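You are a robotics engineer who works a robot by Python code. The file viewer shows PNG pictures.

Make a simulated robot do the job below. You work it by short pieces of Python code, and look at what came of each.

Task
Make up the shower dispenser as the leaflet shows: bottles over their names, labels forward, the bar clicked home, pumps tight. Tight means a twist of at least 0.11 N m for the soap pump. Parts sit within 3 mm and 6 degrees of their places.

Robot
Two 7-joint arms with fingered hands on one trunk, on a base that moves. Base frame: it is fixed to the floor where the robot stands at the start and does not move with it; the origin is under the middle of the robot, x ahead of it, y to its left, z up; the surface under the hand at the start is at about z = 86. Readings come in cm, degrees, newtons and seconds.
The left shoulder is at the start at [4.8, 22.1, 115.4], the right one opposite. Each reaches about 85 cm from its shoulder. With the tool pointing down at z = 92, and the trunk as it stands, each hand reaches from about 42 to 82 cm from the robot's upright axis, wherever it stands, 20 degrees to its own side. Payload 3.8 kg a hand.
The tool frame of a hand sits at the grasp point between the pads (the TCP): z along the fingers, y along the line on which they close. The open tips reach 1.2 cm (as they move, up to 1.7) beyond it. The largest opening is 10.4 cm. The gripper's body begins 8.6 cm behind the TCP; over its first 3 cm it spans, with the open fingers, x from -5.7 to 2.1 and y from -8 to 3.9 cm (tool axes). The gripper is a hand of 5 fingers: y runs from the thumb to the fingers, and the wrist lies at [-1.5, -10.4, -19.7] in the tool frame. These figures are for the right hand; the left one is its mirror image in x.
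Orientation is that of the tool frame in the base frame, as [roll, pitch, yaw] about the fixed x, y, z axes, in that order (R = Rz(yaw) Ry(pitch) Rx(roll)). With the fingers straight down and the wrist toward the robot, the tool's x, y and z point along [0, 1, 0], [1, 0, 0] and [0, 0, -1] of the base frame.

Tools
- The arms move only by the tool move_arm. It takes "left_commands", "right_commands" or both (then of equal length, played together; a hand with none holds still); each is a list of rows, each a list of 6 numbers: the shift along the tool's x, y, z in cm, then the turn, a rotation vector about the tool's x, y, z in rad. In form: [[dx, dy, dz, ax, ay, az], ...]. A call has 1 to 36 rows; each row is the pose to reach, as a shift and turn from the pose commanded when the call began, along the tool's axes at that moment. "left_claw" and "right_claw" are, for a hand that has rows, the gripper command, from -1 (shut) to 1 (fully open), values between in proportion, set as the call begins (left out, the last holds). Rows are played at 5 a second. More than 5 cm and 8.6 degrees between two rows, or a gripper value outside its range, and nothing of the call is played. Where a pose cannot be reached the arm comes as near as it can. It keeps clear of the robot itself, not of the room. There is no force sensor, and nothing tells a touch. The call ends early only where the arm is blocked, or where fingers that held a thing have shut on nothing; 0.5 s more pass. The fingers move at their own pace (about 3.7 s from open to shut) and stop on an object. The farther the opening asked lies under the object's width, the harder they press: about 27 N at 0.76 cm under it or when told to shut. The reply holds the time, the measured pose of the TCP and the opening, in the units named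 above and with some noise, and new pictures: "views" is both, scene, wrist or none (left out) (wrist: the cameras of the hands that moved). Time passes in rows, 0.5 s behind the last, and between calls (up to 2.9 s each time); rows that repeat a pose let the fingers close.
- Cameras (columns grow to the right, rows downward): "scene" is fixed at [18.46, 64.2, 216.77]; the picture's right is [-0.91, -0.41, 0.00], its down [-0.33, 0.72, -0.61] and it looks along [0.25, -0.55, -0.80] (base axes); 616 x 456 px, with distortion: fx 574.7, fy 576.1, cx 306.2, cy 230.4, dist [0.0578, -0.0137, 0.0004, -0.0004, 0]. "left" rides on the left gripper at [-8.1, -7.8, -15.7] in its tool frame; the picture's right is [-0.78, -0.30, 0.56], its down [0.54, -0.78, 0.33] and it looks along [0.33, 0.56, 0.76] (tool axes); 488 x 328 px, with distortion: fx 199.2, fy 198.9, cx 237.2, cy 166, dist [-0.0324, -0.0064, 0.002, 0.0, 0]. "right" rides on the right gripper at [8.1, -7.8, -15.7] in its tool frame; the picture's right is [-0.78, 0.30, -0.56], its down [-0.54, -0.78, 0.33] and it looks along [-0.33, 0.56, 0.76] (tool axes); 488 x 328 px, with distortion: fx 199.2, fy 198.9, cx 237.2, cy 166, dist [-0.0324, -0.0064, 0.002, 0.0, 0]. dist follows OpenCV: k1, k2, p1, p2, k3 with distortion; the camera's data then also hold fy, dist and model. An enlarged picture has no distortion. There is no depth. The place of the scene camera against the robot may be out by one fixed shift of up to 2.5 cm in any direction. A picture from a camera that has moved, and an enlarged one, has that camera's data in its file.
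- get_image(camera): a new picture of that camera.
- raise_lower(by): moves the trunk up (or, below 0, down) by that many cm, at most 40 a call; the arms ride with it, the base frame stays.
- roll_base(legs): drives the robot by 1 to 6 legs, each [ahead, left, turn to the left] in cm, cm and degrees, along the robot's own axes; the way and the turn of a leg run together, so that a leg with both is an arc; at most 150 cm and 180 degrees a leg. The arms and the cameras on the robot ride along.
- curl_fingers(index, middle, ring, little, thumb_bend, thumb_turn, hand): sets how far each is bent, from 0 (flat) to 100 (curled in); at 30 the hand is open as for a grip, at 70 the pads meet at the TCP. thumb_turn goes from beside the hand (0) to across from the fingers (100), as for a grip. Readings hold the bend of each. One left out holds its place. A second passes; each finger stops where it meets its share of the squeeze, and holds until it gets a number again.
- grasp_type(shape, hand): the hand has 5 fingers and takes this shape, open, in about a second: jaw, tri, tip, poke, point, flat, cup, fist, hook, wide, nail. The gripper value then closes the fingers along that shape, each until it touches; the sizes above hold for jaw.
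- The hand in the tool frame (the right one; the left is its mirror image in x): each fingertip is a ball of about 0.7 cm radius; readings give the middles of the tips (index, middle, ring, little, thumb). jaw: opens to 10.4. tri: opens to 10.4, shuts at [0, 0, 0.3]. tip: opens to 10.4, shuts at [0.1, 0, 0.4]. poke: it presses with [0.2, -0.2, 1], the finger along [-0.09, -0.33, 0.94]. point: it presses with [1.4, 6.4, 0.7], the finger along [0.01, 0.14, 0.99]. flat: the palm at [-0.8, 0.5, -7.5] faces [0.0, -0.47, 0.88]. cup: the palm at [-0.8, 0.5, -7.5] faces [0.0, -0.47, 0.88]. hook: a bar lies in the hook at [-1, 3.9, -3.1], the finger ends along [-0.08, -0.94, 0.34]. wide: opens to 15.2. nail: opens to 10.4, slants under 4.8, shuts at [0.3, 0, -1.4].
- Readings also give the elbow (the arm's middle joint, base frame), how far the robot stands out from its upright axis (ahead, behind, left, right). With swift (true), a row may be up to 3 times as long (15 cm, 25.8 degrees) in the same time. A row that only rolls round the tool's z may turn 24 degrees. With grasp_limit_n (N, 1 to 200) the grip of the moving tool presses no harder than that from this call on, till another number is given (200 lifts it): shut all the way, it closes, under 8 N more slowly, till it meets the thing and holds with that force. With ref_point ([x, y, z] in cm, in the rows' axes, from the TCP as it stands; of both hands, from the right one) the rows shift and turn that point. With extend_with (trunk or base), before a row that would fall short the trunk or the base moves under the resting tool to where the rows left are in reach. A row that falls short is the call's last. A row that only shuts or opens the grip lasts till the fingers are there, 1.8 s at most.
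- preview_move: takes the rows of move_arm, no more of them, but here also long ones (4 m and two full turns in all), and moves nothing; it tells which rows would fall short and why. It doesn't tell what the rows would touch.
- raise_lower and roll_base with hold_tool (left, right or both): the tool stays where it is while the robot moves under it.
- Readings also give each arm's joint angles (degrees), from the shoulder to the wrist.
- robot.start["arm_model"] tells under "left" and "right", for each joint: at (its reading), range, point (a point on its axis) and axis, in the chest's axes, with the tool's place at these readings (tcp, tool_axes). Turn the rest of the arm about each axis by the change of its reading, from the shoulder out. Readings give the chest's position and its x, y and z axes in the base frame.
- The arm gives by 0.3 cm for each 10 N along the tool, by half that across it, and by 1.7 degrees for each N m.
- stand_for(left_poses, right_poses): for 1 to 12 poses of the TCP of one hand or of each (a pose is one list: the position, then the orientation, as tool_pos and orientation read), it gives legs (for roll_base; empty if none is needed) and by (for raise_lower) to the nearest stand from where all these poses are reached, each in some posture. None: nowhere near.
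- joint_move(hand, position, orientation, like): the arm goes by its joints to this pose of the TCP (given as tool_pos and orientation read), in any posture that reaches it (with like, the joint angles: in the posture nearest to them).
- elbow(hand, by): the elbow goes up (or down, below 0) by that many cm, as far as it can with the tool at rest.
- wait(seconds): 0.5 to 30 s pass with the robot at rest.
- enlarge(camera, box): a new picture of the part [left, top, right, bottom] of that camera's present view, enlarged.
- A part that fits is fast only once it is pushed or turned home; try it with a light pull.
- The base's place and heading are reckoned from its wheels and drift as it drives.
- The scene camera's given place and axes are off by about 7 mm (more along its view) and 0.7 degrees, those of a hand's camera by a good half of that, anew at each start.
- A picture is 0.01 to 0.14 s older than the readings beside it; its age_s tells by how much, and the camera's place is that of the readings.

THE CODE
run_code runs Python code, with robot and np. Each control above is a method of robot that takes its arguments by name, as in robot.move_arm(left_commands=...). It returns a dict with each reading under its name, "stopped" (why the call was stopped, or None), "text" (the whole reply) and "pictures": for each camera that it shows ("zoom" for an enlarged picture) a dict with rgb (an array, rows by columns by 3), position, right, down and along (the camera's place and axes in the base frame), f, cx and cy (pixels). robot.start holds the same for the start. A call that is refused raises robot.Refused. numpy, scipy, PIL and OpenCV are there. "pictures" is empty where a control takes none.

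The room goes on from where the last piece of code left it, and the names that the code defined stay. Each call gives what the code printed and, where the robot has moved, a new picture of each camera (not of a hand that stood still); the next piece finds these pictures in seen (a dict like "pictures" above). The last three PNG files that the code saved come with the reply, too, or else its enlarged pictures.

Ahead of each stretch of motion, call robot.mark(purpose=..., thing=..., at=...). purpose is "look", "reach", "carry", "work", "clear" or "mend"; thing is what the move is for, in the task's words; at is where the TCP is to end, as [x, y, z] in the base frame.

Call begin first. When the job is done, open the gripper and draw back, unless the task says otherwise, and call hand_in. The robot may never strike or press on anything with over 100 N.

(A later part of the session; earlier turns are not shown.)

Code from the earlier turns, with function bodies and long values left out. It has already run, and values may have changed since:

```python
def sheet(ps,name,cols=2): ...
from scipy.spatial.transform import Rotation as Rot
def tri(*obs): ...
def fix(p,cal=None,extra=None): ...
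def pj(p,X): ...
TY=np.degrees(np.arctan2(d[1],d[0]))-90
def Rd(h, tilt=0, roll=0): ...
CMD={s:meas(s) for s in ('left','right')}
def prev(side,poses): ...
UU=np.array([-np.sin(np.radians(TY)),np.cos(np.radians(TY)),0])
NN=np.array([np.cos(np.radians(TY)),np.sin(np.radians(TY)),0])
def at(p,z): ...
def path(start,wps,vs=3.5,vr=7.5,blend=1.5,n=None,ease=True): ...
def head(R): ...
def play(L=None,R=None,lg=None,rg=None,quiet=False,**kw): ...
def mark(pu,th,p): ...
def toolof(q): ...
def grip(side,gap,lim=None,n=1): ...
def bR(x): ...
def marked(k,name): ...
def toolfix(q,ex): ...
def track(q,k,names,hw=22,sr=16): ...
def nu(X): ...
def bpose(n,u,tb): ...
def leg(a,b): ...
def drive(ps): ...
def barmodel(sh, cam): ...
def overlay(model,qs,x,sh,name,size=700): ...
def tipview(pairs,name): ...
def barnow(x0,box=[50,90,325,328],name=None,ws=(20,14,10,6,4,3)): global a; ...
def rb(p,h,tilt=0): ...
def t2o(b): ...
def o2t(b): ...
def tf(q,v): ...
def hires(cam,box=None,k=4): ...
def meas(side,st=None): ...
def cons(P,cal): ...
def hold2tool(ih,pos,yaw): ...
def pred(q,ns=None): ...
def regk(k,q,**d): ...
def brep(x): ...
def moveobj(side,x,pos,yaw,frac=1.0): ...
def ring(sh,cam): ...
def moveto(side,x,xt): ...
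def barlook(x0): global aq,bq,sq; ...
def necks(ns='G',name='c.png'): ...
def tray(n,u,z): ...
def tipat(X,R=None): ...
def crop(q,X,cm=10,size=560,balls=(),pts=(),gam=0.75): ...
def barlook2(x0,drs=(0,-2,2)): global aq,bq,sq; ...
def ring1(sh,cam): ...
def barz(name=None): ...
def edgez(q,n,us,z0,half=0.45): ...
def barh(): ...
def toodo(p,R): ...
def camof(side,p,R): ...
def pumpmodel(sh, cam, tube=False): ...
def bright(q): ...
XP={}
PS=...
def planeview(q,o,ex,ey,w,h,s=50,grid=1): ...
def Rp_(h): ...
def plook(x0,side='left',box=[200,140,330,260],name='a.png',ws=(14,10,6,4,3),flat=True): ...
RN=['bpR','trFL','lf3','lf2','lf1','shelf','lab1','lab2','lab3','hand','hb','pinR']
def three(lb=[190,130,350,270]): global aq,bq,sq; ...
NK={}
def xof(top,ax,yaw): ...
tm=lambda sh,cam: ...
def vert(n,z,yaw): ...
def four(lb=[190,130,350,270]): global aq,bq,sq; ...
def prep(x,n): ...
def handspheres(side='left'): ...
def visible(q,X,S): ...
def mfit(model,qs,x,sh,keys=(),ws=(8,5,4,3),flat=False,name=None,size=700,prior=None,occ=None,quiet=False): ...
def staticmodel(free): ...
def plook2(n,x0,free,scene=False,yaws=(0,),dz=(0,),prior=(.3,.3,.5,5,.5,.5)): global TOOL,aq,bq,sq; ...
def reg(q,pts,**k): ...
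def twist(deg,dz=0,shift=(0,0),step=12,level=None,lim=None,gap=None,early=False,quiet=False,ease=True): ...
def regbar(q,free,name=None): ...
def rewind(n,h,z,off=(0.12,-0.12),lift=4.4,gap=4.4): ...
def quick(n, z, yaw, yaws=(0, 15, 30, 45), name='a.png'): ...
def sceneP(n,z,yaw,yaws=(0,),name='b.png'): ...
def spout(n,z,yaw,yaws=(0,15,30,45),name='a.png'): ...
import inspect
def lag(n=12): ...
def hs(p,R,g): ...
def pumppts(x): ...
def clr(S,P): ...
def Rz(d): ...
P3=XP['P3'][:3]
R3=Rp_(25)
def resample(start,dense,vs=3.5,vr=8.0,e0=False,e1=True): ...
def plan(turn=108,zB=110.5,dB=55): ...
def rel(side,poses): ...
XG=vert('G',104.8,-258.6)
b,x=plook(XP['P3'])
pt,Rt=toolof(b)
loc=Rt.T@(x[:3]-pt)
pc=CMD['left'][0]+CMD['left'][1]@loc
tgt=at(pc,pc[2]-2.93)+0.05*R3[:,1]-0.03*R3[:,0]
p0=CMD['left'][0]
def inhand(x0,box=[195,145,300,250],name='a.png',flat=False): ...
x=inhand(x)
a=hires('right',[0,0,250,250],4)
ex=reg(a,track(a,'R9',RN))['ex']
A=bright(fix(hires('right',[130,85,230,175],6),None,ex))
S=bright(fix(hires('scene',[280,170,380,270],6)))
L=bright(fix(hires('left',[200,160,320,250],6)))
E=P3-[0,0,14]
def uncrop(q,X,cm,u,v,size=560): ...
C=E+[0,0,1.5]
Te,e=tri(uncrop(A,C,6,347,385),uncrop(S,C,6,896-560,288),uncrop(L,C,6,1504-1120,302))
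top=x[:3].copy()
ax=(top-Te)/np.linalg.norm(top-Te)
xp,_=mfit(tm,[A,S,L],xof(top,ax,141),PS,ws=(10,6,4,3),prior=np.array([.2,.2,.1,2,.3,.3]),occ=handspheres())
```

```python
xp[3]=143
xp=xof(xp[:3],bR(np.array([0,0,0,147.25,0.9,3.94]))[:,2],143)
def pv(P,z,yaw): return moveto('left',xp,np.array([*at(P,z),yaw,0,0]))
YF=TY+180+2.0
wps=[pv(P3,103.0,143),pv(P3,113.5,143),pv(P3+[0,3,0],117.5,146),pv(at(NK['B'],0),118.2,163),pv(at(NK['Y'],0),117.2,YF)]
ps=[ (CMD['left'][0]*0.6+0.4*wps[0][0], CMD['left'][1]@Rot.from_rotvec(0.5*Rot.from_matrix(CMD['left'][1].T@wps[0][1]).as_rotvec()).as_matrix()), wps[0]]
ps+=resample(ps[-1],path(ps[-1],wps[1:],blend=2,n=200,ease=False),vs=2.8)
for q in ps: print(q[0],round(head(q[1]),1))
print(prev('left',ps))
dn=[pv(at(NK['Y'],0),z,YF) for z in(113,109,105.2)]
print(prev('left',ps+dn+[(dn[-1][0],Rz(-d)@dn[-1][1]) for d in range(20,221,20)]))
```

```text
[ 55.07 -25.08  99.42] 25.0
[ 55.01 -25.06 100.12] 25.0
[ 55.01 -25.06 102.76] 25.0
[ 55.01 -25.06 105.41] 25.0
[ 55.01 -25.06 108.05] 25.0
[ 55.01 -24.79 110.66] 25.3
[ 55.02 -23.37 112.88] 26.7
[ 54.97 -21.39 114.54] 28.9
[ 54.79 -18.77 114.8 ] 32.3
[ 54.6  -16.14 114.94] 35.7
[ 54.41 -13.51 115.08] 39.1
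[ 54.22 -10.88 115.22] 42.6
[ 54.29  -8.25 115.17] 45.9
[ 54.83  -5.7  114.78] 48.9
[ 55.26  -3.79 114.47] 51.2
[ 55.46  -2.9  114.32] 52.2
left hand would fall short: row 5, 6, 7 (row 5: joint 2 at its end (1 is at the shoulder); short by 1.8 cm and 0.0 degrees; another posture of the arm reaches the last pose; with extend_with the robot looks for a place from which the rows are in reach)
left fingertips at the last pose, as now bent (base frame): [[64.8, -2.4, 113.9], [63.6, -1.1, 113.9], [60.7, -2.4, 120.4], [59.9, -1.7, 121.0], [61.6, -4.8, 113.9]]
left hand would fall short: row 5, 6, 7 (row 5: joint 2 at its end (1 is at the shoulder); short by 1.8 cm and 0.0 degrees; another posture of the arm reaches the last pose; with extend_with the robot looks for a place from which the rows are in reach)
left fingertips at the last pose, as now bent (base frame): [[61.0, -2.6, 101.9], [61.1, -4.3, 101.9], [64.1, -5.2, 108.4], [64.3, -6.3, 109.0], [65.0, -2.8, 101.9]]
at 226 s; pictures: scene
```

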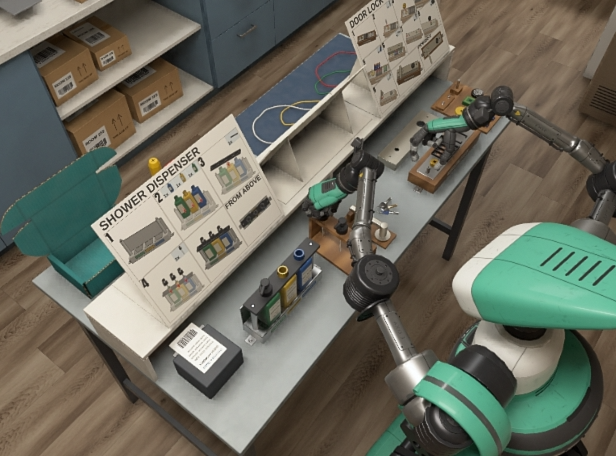

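```python
def plan(y1,y2,z1=112.6):
    wps=[pv(P3,103.0,143),pv(P3,z1,y1),pv(P3+[0,4,0],116.8,y2),pv(at(NK['B'],0),118.0,(y2+2*YF)/3),pv(at(NK['Y'],0),117.2,YF)]
    ps=[ (CMD['left'][0]*0.6+0.4*wps[0][0], CMD['left'][1]@Rot.from_rotvec(0.5*Rot.from_matrix(CMD['left'][1].T@wps[0][1]).as_rotvec()).as_matrix()), wps[0]]
    return ps+resample(ps[-1],path(ps[-1],wps[1:],blend=1.5,n=200,ease=False),vs=2.8)
for y1,y2 in((143,146),(155,160),(170,170),(180,178),(125,130),(110,118)):
    print(y1,prev('left',plan(y1,y2)).split('\n')[0])
```

```text
143 left hand would fall short: row 5, 6 (row 5: joint 2 at its end (1 is at the shoulder); short by 2.7 cm and 0.0 degrees; another posture of the arm reaches the last pose; with extend_with the robot looks for a place from which the rows are in reach)
155 left hand would fall short: row 3, 4, 5, 6, 7, 8 (row 3: joint 2 at its end (1 is at the shoulder); short by 0.8 cm and 1.0 degrees; another posture of the arm reaches the last pose; with extend_with the robot looks for a place from which the rows are in reach)
170 left hand would fall short: row 3, 4, 5, 6, 7, 8 (row 3: joint 2 at its end (1 is at the shoulder); short by 1.8 cm and 5.0 degrees; another posture of the arm reaches the last pose; with extend_with the robot looks for a place from which the rows are in reach)
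180 left hand would fall short: row 3, 4, 5, 6, 7, 8, 9, 10, 11 (row 3: joint 2 at its end (1 is at the shoulder); short by 1.2 cm and 5.0 degrees; another posture of the arm reaches the last pose; with extend_with the robot looks for a place from which the rows are in reach)
125 every row is in reach
110 every row is in reach
at 226 s; pictures: scene
```

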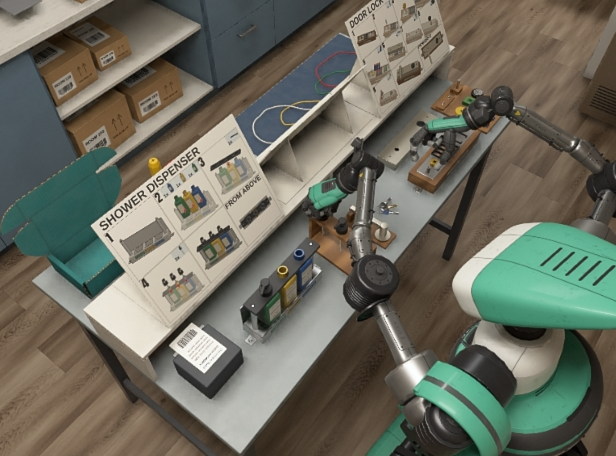

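```python
ps=plan(123,129); print(prev('left',ps).split('\n')[0]); print([clr(hs(q[0],q[1],2.5),pumppts(XP['P2']))[0] for q in ps[:5]])
mark('carry','second soap pump, to the conditioner bottle',at(NK['Y'],102.2))
T0=CMD['left']; play(L=ps)
def carried(x,T0):
    D=CMD['left'][1]@T0[1].T; return np.array([*(CMD['left'][0]+D@(x[:3]-T0[0])),*Rot.from_matrix(D@bR(x)).as_euler('ZYX',degrees=True)])
xp=carried(xp,T0); print(xp)
a=hires('right',[0,0,250,250],4); ex=reg(a,track(a,'R9',RN))['ex']
A=bright(fix(hires('right',[0,0,140,130],6),None,ex)); S=bright(fix(hires('scene',[240,190,340,310],6))); L=bright(fix(hires('left',[190,130,350,270],5)))
C=xp[:3]-[0,0,13]
sheet([crop(q,xp[:3]-[0,0,7],20,pts=tm(PS,bR(xp).T@(q['position']-xp[:3]))[0]@bR(xp).T+xp[:3],gam=1) for q in (A,S,L)]+[crop(q,C,6,gam=1) for q in (A,S,L)],'b.png',3)
```

```text
every row is in reach
[np.float64(3.01), np.float64(3.1), np.float64(3.46), np.float64(4.57), np.float64(6.59)]
left pos [ 55.45  -2.8  114.45] cmd [ 55.46  -2.9  114.32] ori [178.2, -2.9, 139.4] rot err [ 0.14 -0.06  0.07] gap 2.44 
  bend [62.0, 61.0, 100.0, 100.0, 59.0, 100.0] tips [[-0.89, 1.65, 0.38], [0.91, 1.88, 0.35], [2.52, -0.52, -6.48], [3.66, -0.56, -7.16], [0.07, -2.15, 0.3]] 
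  q [137.0, 13.6, -116.6, 73.1, 97.2, -109.1, 113.6] elbow [42.22, 19.04, 132.69]
t 229.2 stopped None base [6.81, 4.43, -20.8] chest [7.66, 3.92, 115.9]
[ 55.32  -2.64 117.2  170.22   0.     0.  ]
at 229 s; pictures: scene, left, b.png
```

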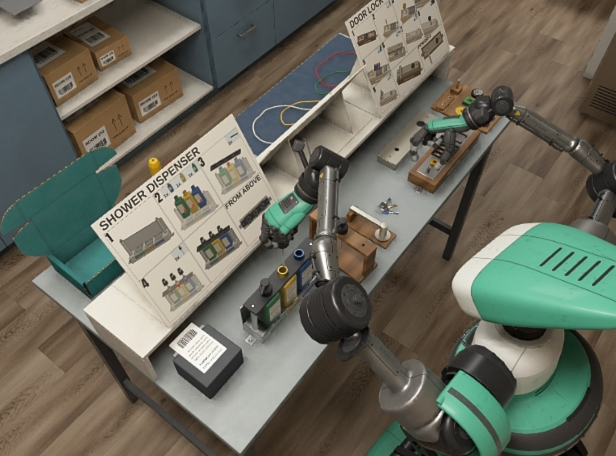

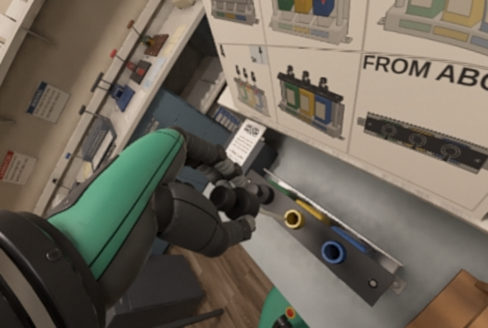

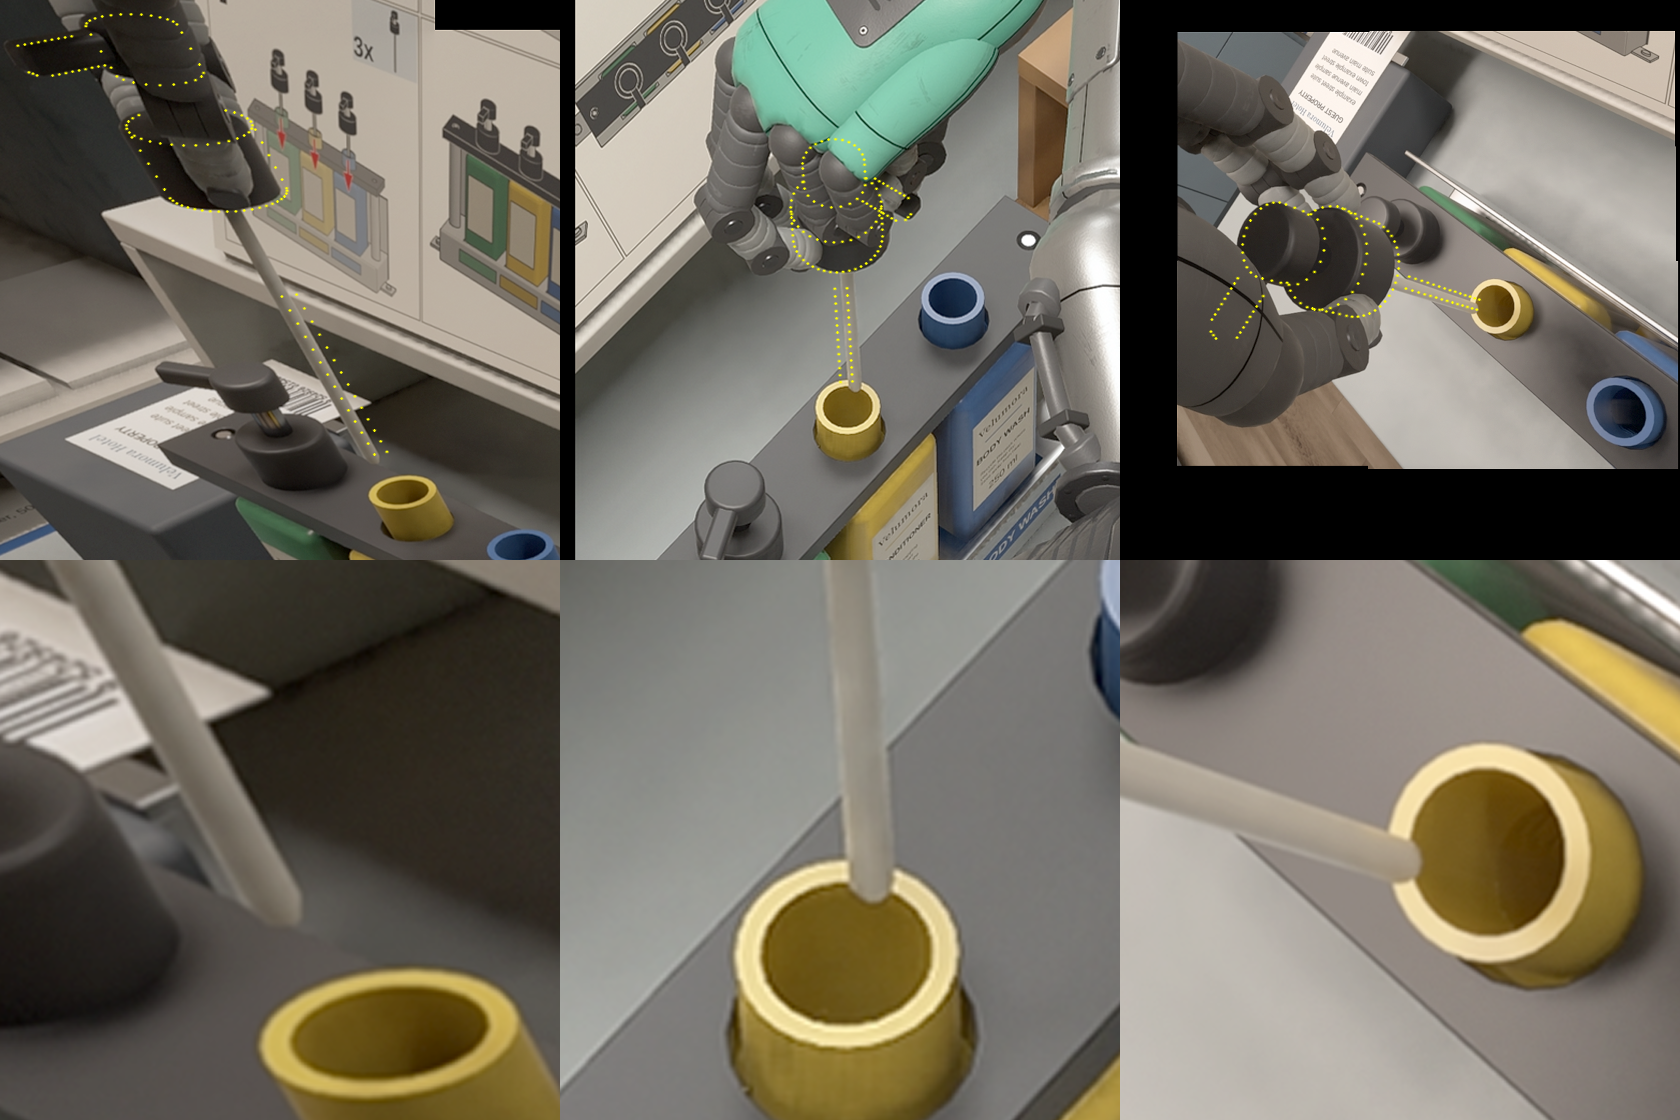

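```python
oT=[uncrop(A,C,6,274,900-560),uncrop(S,C,6,872-560,880-560),uncrop(L,C,6,1398-1120,859-560)]
oN=[uncrop(A,C,6,390,1032-560),uncrop(S,C,6,847-560,953-560),uncrop(L,C,6,1490-1120,853-560)]
Te,e=tri(*oT); Nc,e2=tri(*oN); print('tube',nu(Te-at(NK['Y'],0)),e,'neck',nu(Nc-at(NK['Y'],0)),e2)
b=hires('left',[170,80,420,328],4); bq=regbar(b,'YB'); TOOL=toolfix(b,bq['ex']); print('tool',nu(TOOL[0]-at(NK['Y'],0)),'cmd',nu(CMD['left'][0]-at(NK['Y'],0)),head(TOOL[1]))
L2=bright(fix(hires('left',[190,130,350,270],5),None,bq['ex']))
oT[2]=(L2,*oT[2][1:]); oN[2]=(L2,*oN[2][1:])
Te,e=tri(*oT); Nc,e2=tri(*oN); print('tube',nu(Te-at(NK['Y'],0)),e,'neck',nu(Nc-at(NK['Y'],0)),e2)
Te,e=tri(oT[0],oT[2]); Nc,e2=tri(oN[0],oN[2]); print('tube',nu(Te-at(NK['Y'],0)),e,'neck',nu(Nc-at(NK['Y'],0)),e2)
ax=(xp[:3]-Te)/np.linalg.norm(xp[:3]-Te)
x1,_=mfit(tm,[A,L2],xof(xp[:3],ax,170),PS,ws=(12,8,6,4,3),prior=np.array([.2,.2,.2,3,.5,.5]),occ=handspheres()); prep(x1,'Y'); print('end',nu(x1[:3]-13.8*bR(x1)[:,2]-at(NK['Y'],0)))
sheet([crop(q,xp[:3]-[0,0,7],18,size=800,pts=tm(PS,bR(x1).T@(q['position']-x1[:3]))[0]@bR(x1).T+x1[:3],gam=1) for q in (A,L2)],'b.png',2)
```

```text
tube [ -0.34   0.03 103.71] [0.04, 0.09, 0.11] neck [  0.06   0.02 101.94] [0.06, 0.07, 0.1]
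regbar [0.04 0.22 0.18] [-0.03 -0.03 -0.04] med 0.96 236
tool [ -0.09   0.08 114.17] cmd [  0.19  -0.23 114.32] 52.46385725451375
tube [ -0.4   -0.03 103.74] [0.02, 0.01, 0.02] neck [ -0.    -0.03 101.96] [0.02, 0.02, 0.02]
tube [ -0.4   -0.   103.71] [0.02, 0.02] neck [ -0.01  -0.04 101.97] [0.02, 0.02]
fit [ 55.12  -2.73 117.31 177.77  -0.83  -0.35] {} med 0.76 inliers 105 of 171
top [ -0.18  -0.13 117.31] collar bottom [ -0.25  -0.11 113.02] spout 177.8 (from forward 9.5) tilt [-0.83 -0.35]
end [ -0.39  -0.08 103.51]
at 229 s; pictures: b.png
```

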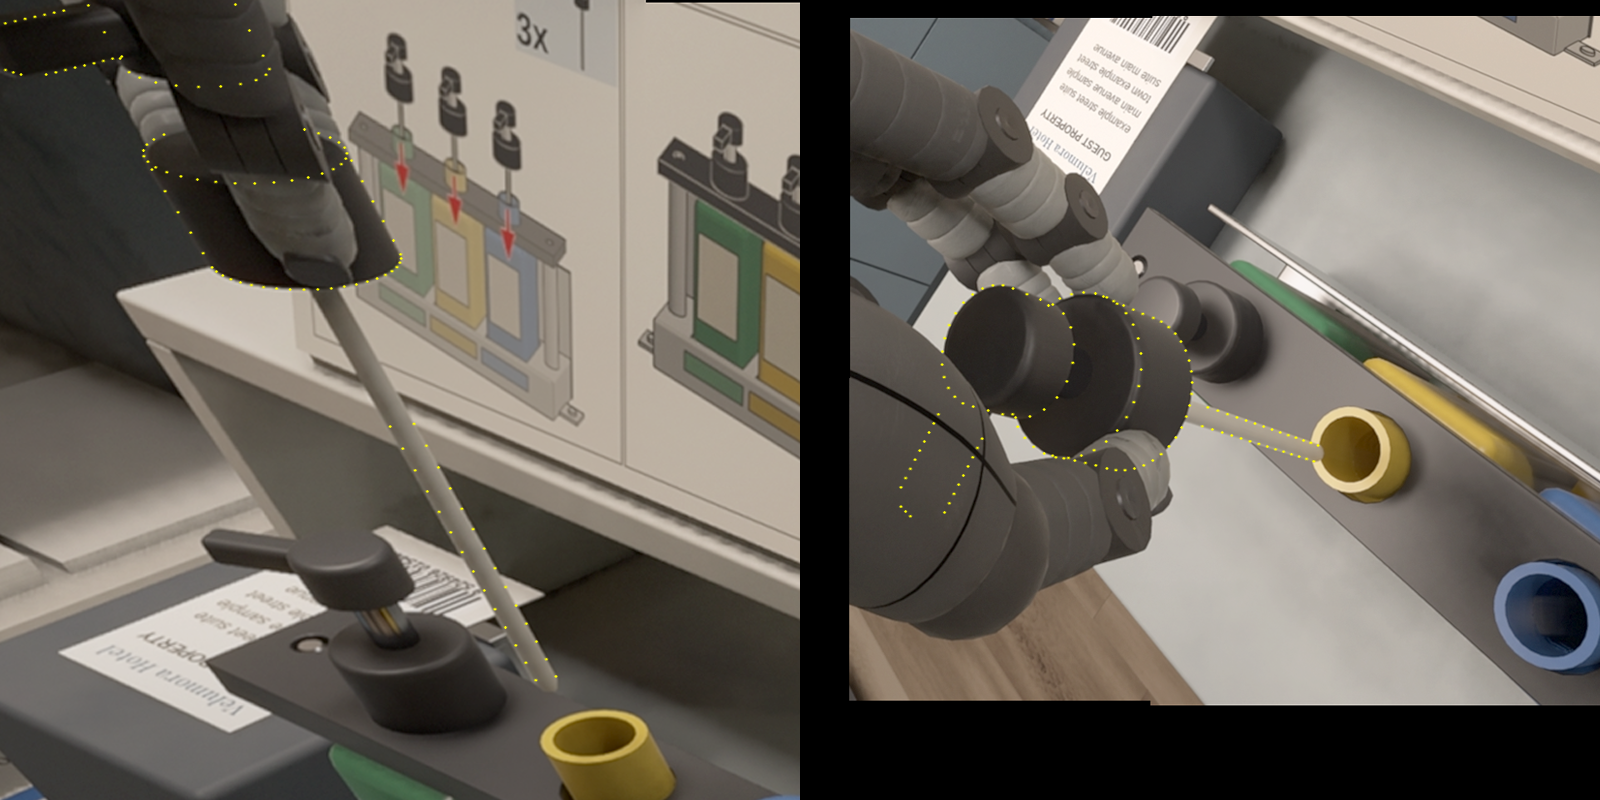

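```python
xp=xof(x1[:3],bR(x1)[:,2],175.5); NK['Y']=np.array(NK['Y'])
NY=at(NK['Y'],0)-0.03*UU
ps=[pv(NY,z,YF) for z in(116.7,115.3,113.3,111.1,109.0,107.5,106.85)]
print(clr(hs(ps[-1][0]-[0,0,2],ps[-1][1],2.5),pumppts(XG)), prev('left',ps).split('\n')[0])
T0=CMD['left']; play(L=ps); xp=carried(xp,T0)
x=plook2('Y',xp,'B',yaws=(0,-6,6))
```

```text
(np.float64(1.62), 28) every row is in reach
left pos [ 55.57  -2.67 103.75] cmd [ 55.68  -2.89 103.87] ori [178.0, -2.2, 134.2] rot err [0.26 0.06 0.14] gap 2.44 
  bend [62.0, 61.0, 100.0, 100.0, 60.0, 100.0] tips [[-0.89, 1.65, 0.38], [0.91, 1.88, 0.35], [2.52, -0.52, -6.48], [3.66, -0.56, -7.16], [0.07, -2.15, 0.3]] 
  q [130.4, 17.8, -120.1, 86.0, 91.1, -98.4, 121.5] elbow [44.4, 20.57, 129.51]
t 230.9 stopped None base [6.81, 4.43, -20.8] chest [7.68, 3.91, 115.89]
regbar [-0.05  0.16 -0.01] [-0.03 -0.03 -0.04] med 0.86 144
[(78, np.float64(106.84), 166), (75, np.float64(106.84), 166), (75, np.float64(106.83), 166)]
top [ -0.06   0.07 106.84] collar bottom [ -0.05   0.08 102.55] spout 166.1 (from forward -2.1) tilt [ 0.14 -0.21]
tool [  0.1    0.25 103.73] head 47.3 cmd [  0.41  -0.18 103.87]
at 231 s; pictures: scene, left, a.png
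```

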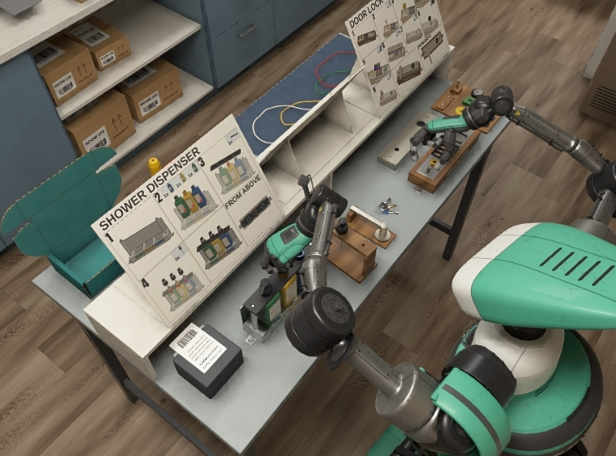

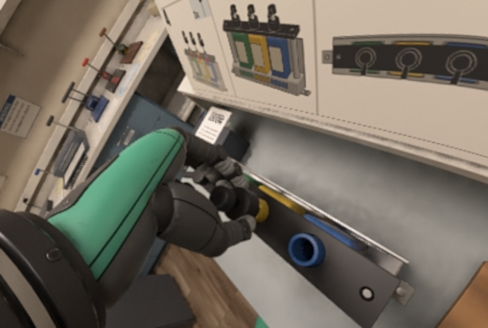

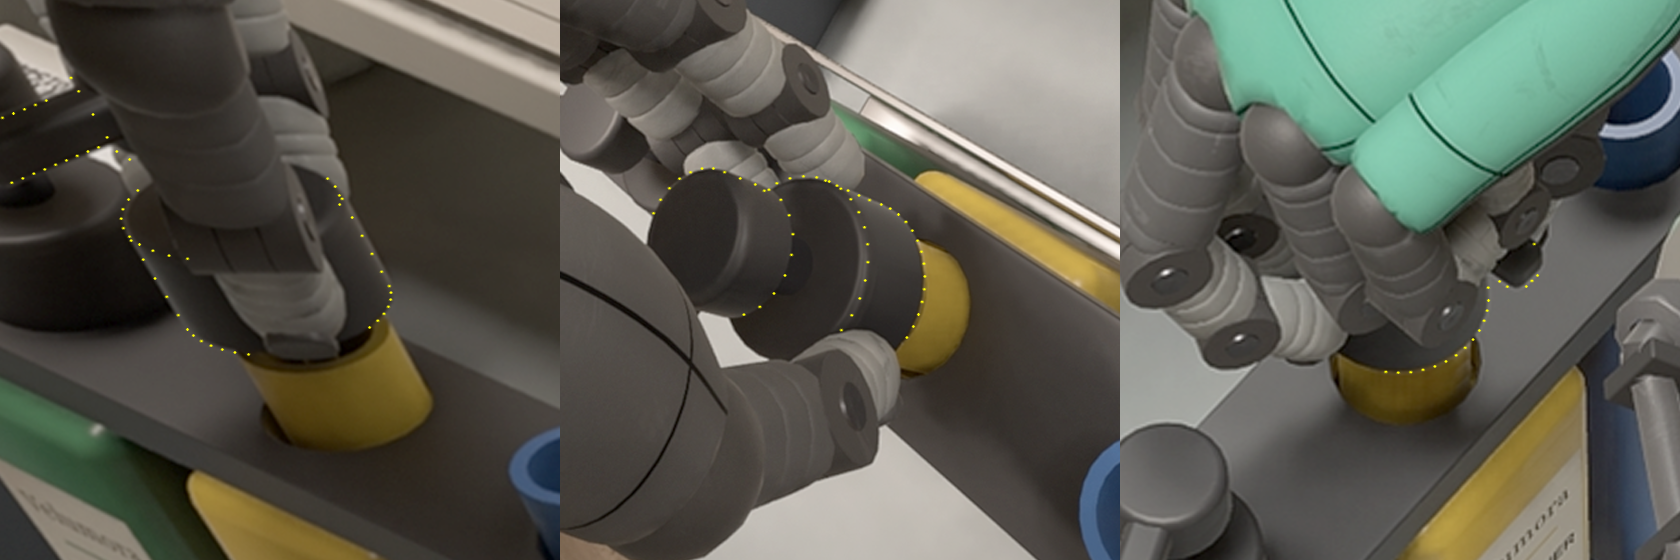

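```python
xp=np.array([*x[:3],166.8,0,0])
ps=[pv(NY,z,170.5) for z in(106.7,106.5,106.15,105.75,105.4,105.2)]
T0=CMD['left']; play(L=ps); xp=carried(xp,T0)
x=plook2('Y',xp+[0,0,.2,0,0,0],'B',yaws=(0,),dz=(0,.4,.85))
```

```text
left pos [ 55.7   -2.99 102.35] cmd [ 55.75  -2.97 102.23] ori [177.9, -2.0, 137.9] rot err [ 0.2  -0.14  0.14] gap 2.44 
  bend [62.0, 61.0, 100.0, 100.0, 60.0, 100.0] tips [[-0.89, 1.65, 0.38], [0.91, 1.88, 0.35], [2.52, -0.52, -6.48], [3.66, -0.56, -7.16], [0.01, -2.01, 0.31]] 
  q [128.1, 16.2, -120.3, 83.7, 91.4, -99.3, 124.7] elbow [44.86, 19.17, 128.58]
t 232.5 stopped None base [6.81, 4.43, -20.8] chest [7.62, 3.93, 115.89]
regbar [ 0.01  0.01 -0.18] [-0.02 -0.04 -0.04] med 0.69 133
[(73, np.float64(105.34), 171), (66, np.float64(105.36), 144), (34, np.float64(106.4), 171)]
top [  0.08   0.08 105.34] collar bottom [  0.09   0.05 101.06] spout 171.2 (from forward 3.0) tilt [0.12 0.41]
tool [  0.28   0.03 102.46] head 50.9 cmd [  0.48  -0.24 102.23]
at 233 s; pictures: scene, left, a.png
```

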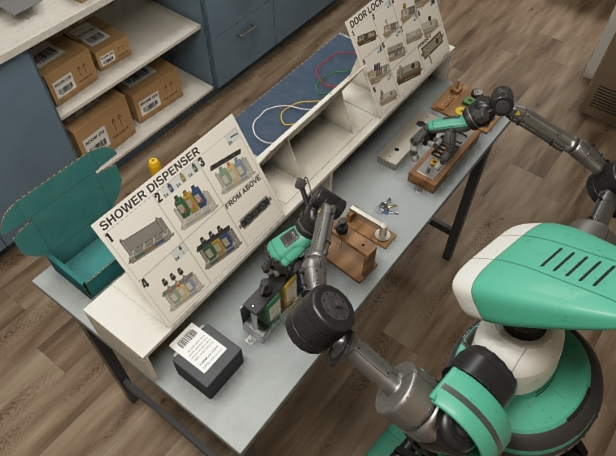

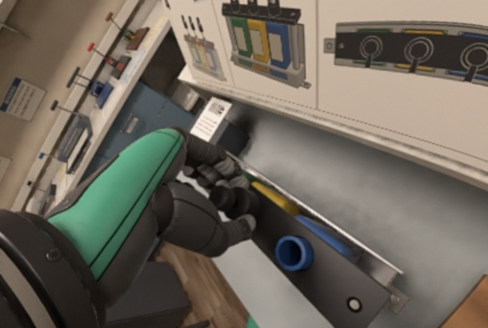

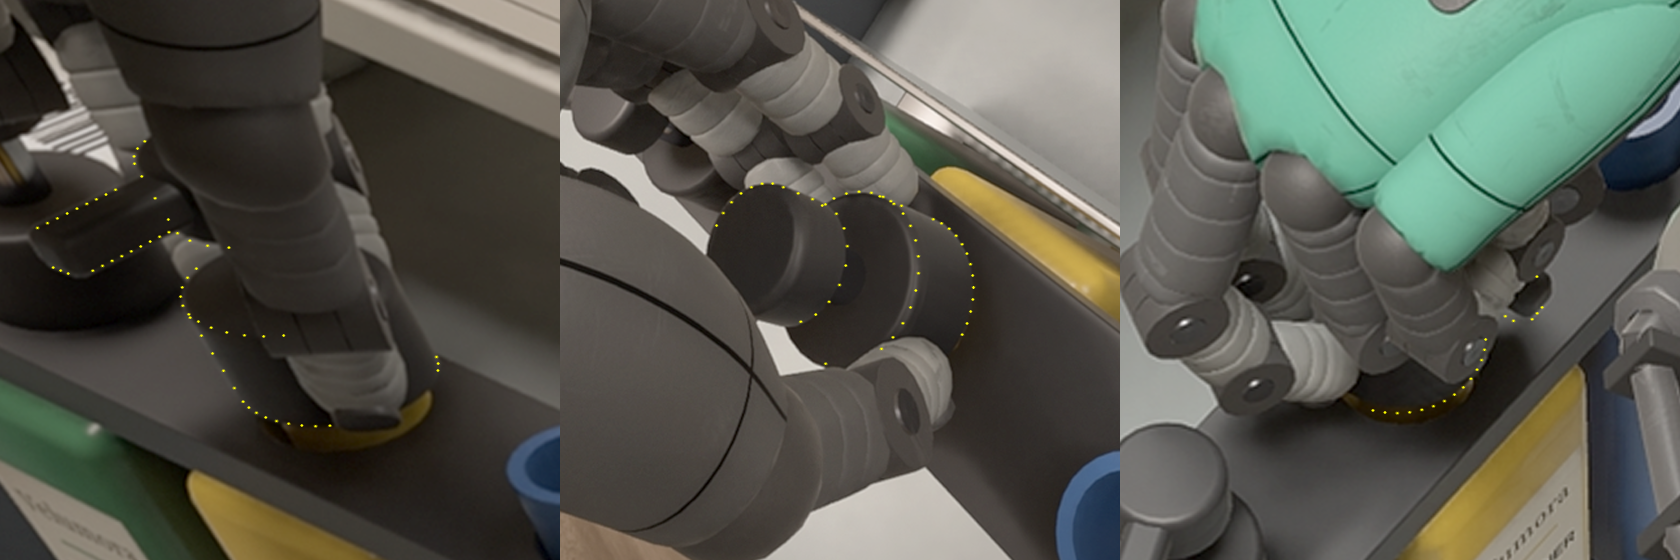

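```python
def stroke(n,deg,z1,c,step=14,run=True,**kw):
    p,R=CMD['left']; c=at(NK[n],0)+c[0]*NN+c[1]*UU; m=int(np.ceil(abs(deg)/step))+1; w=np.ones(m); w[0]=w[-1]=.5; s=np.cumsum(w)/w.sum()
    ps=[(at(c+Rz(deg*k)@(at(p,0)-c),p[2]+(z1-p[2])*k**.7),Rz(deg*k)@R) for k in s]
    return play(L=ps,**kw) if run else ps
ps=stroke('Y',-192,101.95,(0.25,-0.2),run=False)
print(min(clr(hs(*q,2.5),pumppts(XG))[0] for q in ps), prev('left',ps).split('\n')[0])
mark('work','soap pump on the conditioner bottle',ps[-1][0])
play(L=ps)
x=plook2('Y',vert('Y',105.2,171.2-192),'B',scene=True,yaws=(0,10))
```

```text
0.99 every row is in reach
left pos [ 55.31  -2.56 102.13] cmd [ 55.33  -2.75 101.95] ori [178.2, -2.1, -53.8] rot err [-0.06 -0.12  0.45] gap 2.44 
  bend [63.0, 62.0, 100.0, 100.0, 59.0, 100.0] tips [[-0.85, 1.61, 0.4], [0.97, 1.8, 0.33], [2.49, -0.36, -6.55], [3.66, -0.56, -7.16], [-0.1, -2.11, 0.2]] 
  q [106.2, 29.9, -94.6, 57.1, 135.4, -95.1, -93.8] elbow [48.03, 24.99, 119.42]
t 236.0 stopped None base [6.81, 4.43, -20.8] chest [7.64, 3.94, 115.92]
regbar [0.11 0.17 0.25] [-0.02 -0.01 -0.02] med 1.41 33
[(75, np.float64(105.11), -28), (74, np.float64(105.12), -29)]
top [  0.15   0.07 105.11] collar bottom [  0.15   0.15 100.82] spout -28.1 (from forward 163.7) tilt [0.38 0.95]
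tool [ -0.03  -0.   101.91] head -141.0 cmd [  0.03  -0.11 101.95]
at 236 s; pictures: scene, left, a.png
```

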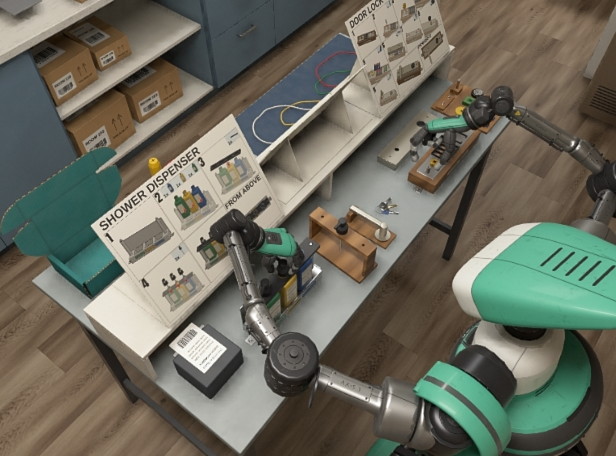

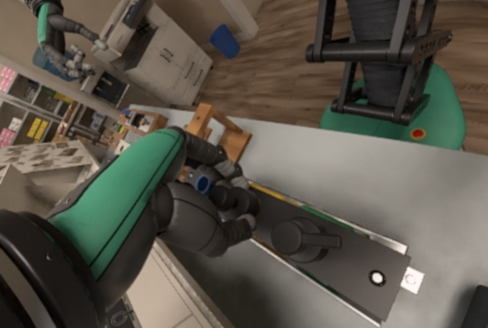

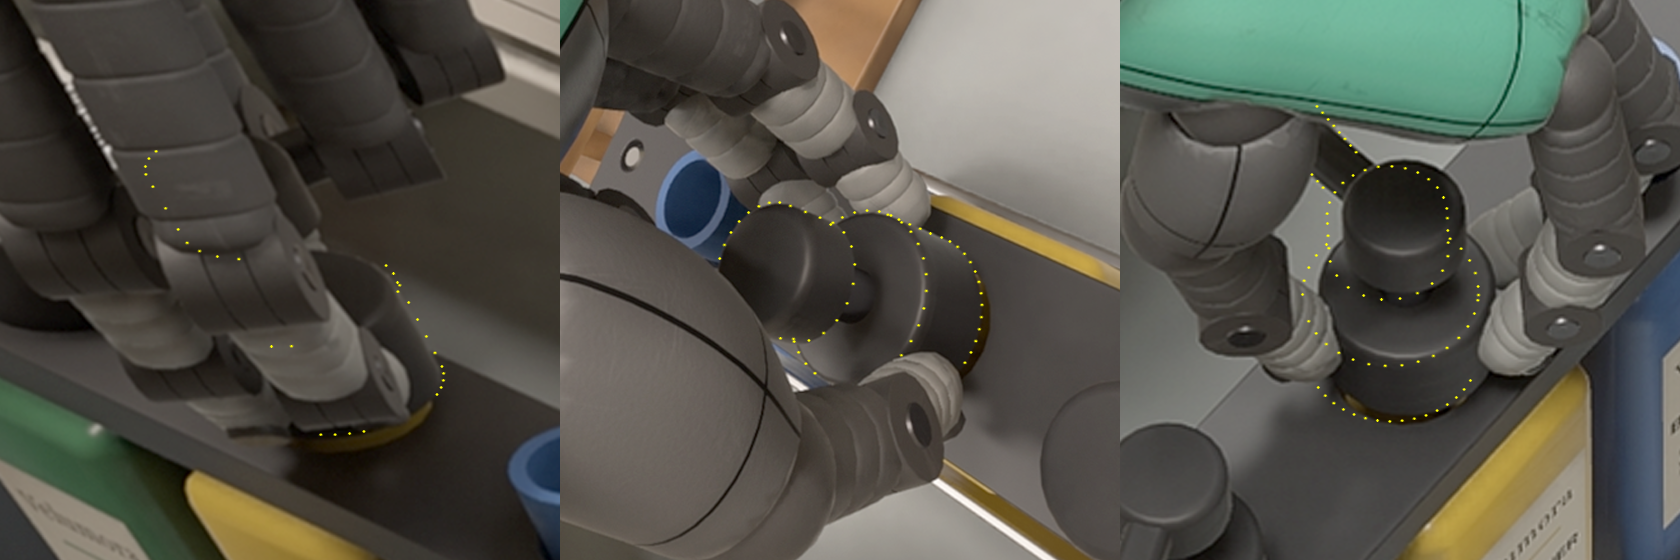

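```python
x=sceneP('Y',105.2,-21,name=None)
def rewind2(n,h,z,yaw,ztop,off=(0.2,-0.2),others=(),run=True,a0=24,a1=24,sign=1,gap=4.3,top=106.8):
    p,R=CMD['left']; z0=max(meas('left')[0][2],p[2]); tgt=at(NK[n],z)+off[0]*NN+off[1]*UU; h0=head(R); d=sign*((sign*(h-h0))%360)
    dR=Rot.from_matrix(R.T@Rd(h0)).as_rotvec(); D=abs(d)
    zs=[(p[2]+z0)/2,z0,z0+0.15]+[z0+(top-z0)*k for k in(.3,.7,1)]; an=[0,0,0]+[a0*k for k in(1/3,2/3,1)]; lv=[0,0,.2,.5,.8,1]
    m=int(np.ceil((D-a0-a1)/17)); zs+=[top]*m; an+=list(np.linspace(a0,D-a1,m+1)[1:]); lv+=[1]*m
    zs+=[z+(top-z)*k for k in(.85,.45,.12,0)]; an+=[min(D,D-a1+8*k) for k in(1,2,3,4)]; lv+=[1]*4
    ps=[(at(p+(tgt-p)*l,zz),Rz(sign*a)@R@Rot.from_rotvec(dR*l).as_matrix()) for zz,a,l in zip(zs,an,lv)]
    own=pumppts(vert(n,ztop,yaw))[-32:]
    print('own spout',min(clr(hs(*q,gap),own)[0] for q in ps[3:]),'others',[min(clr(hs(*q,gap),pumppts(o))[0] for q in ps) for o in others],'rel end',(yaw-h+180)%360-180,len(ps),prev('left',ps).split('\n')[0])
    return play(L=ps,lg=gap) if run else ps
ps=rewind2('Y',50,102.1,-21,105.2,others=[XG],a1=8,run=False)
```

```text
scene [(71, -19)] top [ -0.13  -0.03 105.42] collar bottom [ -0.13  -0.03 101.14] spout -18.9 (from forward 172.9) tilt [0. 0.]
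own spout 0.56 others [np.float64(0.9)] rel end -71 20 every row is in reach
at 236 s; pictures: scene, 1875_zoom.png, 1876_zoom.png
```

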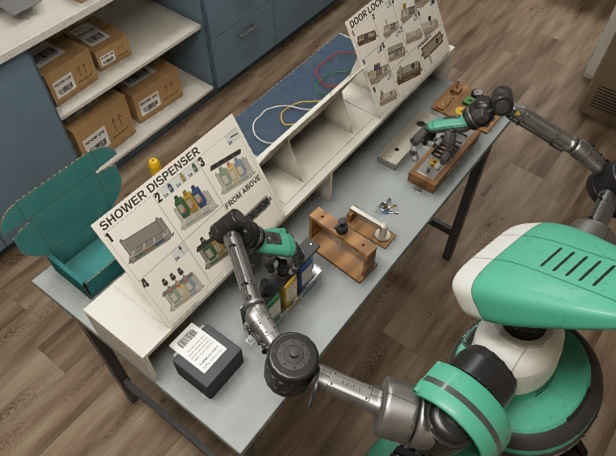

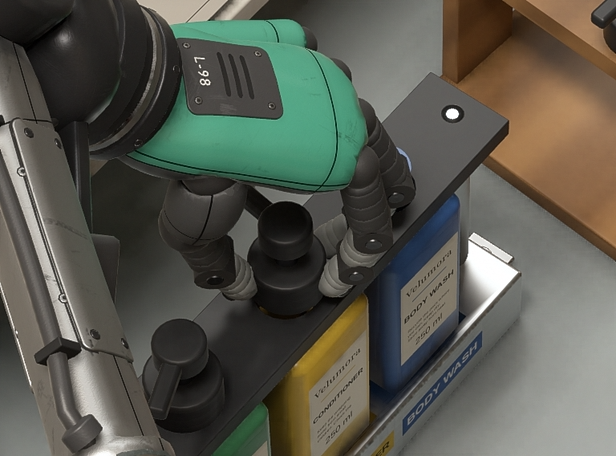

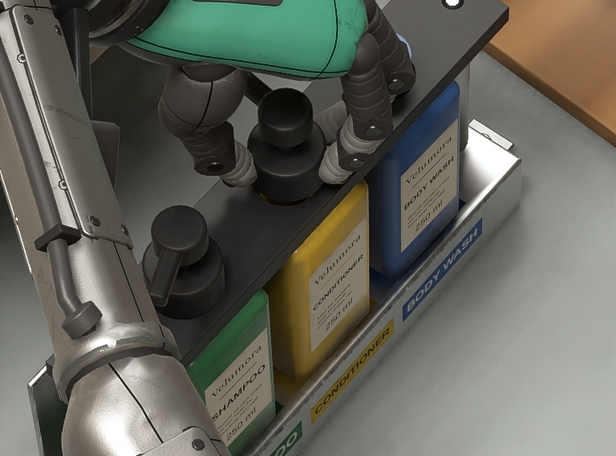

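```python
play(L=ps,lg=4.3)
y,r=quick('Y',105.2,-20,(0,-8,8))
```

```text
left pos [ 55.49  -2.86 102.01] cmd [ 55.48  -2.87 102.1 ] ori [-180.0, -0.1, 136.9] rot err [ 0.06  0.08 -0.13] gap 4.44 
  bend [54.0, 54.0, 95.0, 96.0, 52.0, 100.0] tips [[-0.85, 2.8, 0.39], [0.92, 2.83, 0.24], [2.5, -0.69, -5.49], [3.62, -0.76, -6.27], [-0.03, -2.98, 0.28]] 
  q [134.1, 15.5, -127.4, 87.2, 97.6, -91.2, 125.6] elbow [43.59, 19.97, 130.93]
t 241.3 stopped None base [6.81, 4.43, -20.8] chest [7.46, 3.92, 115.74]
[(58, -20), (57, -20), (43, -32)] spout -20.3 from forward 171.5, to hand -70.1, hand 49.8 in hand [-0.06 -0.05 -3.49]
at 241 s; pictures: scene, left, a.png
```

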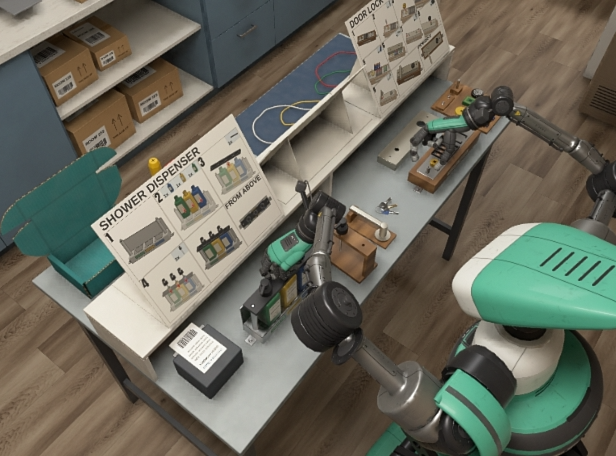

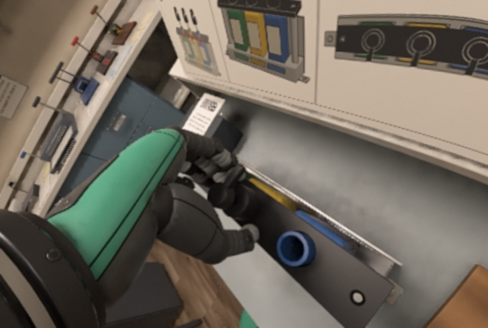

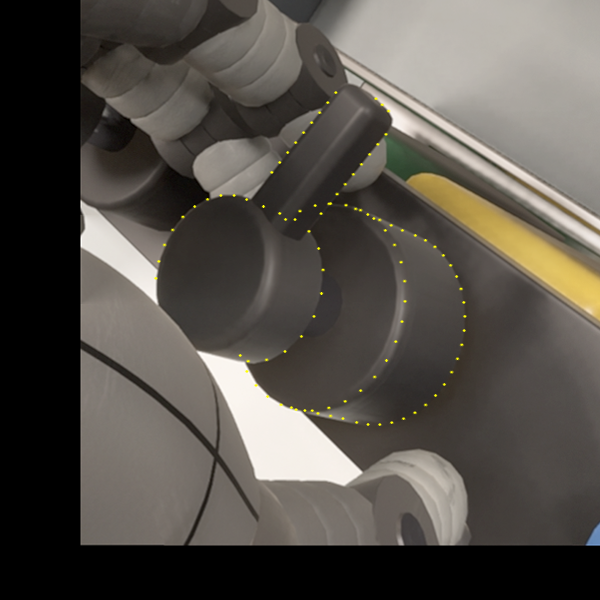

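```python
grip('left',0,12)
stroke('Y',-191,101.9,(0.2,-0.2))
y,r=quick('Y',105.03,y-191,(0,8,16))
```

```text
left pos [ 55.54  -2.87 102.05] cmd [ 55.48  -2.87 102.1 ] ori [-180.0, -0.1, 136.9] rot err [ 0.06  0.08 -0.13] gap 2.61 
  bend [61.0, 61.0, 98.0, 99.0, 60.0, 100.0] tips [[-0.93, 1.82, 0.43], [0.92, 1.88, 0.31], [2.39, -0.67, -5.96], [3.66, -0.88, -6.63], [0.04, -1.97, 0.22]] 
  q [134.1, 15.5, -127.4, 87.1, 97.6, -91.2, 125.5] elbow [43.59, 19.97, 130.93]
t 243.1 stopped None base [6.81, 4.43, -20.8] chest [7.45, 3.92, 115.76]
left pos [ 55.28  -2.75 101.78] cmd [ 55.48  -2.87 101.9 ] ori [179.6, 0.1, -54.0] rot err [-0.17  0.37 -0.03] gap 2.42 
  bend [62.0, 62.0, 100.0, 100.0, 60.0, 100.0] tips [[-0.93, 1.82, 0.43], [0.94, 1.74, 0.33], [2.51, -0.37, -6.52], [3.69, -0.45, -7.11], [-0.1, -2.11, 0.32]] 
  q [106.9, 27.8, -96.7, 54.8, 135.5, -96.3, -93.5] elbow [47.82, 24.09, 119.5]
t 246.6 stopped None base [6.81, 4.43, -20.8] chest [7.51, 3.86, 115.88]
[(46, -208), (45, -208), (33, -195)] spout -207.9 from forward -16.1, to hand -67.0, hand -140.9 in hand [-0.04 -0.16 -3.34]
at 247 s; pictures: scene, left, a.png
```

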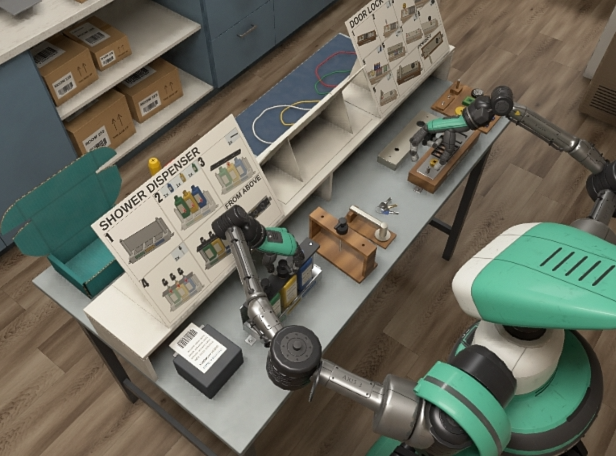

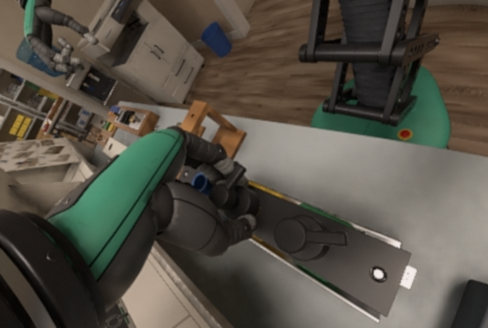

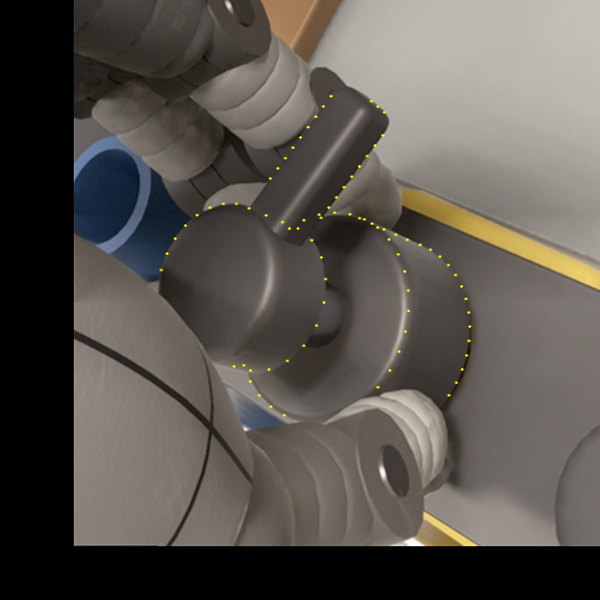

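```python
ps=rewind2('Y',50,102.05,-208,105.0,others=[XG],a1=16,run=False,top=106.7)
play(L=ps,lg=4.3)
y,r=spout('Y',105.0,152,(0,-10,10))
```

```text
own spout 0.65 others [np.float64(0.88)] rel end 102 19 every row is in reach
left pos [ 55.48  -2.98 101.96] cmd [ 55.48  -2.87 102.05] ori [179.9, 0.2, 137.1] rot err [-0.05 -0.22  0.07] gap 4.25 
  bend [53.0, 54.0, 95.0, 96.0, 54.0, 100.0] tips [[-0.91, 2.9, 0.43], [0.91, 2.74, 0.42], [2.46, -0.69, -5.48], [3.65, -0.75, -6.17], [0.05, -3.02, 0.3]] 
  q [132.9, 16.0, -126.1, 86.9, 96.1, -92.1, 126.0] elbow [44.04, 19.95, 130.46]
t 251.9 stopped None base [6.81, 4.43, -20.8] chest [7.5, 3.86, 115.92]
right [(11, 21, np.float64(153.6)), (10, 21, np.float64(153.5))] | left [(0, 0, np.float64(156.4)), (0, 0, np.float64(146.4))] | scene [(2, 2, np.float64(152.0)), (2, 3, np.float64(159.8))] | 
 => spout 153.6 from forward -14.6 to hand 103.6 hand 50.1
at 252 s; pictures: scene, left, a.png
```

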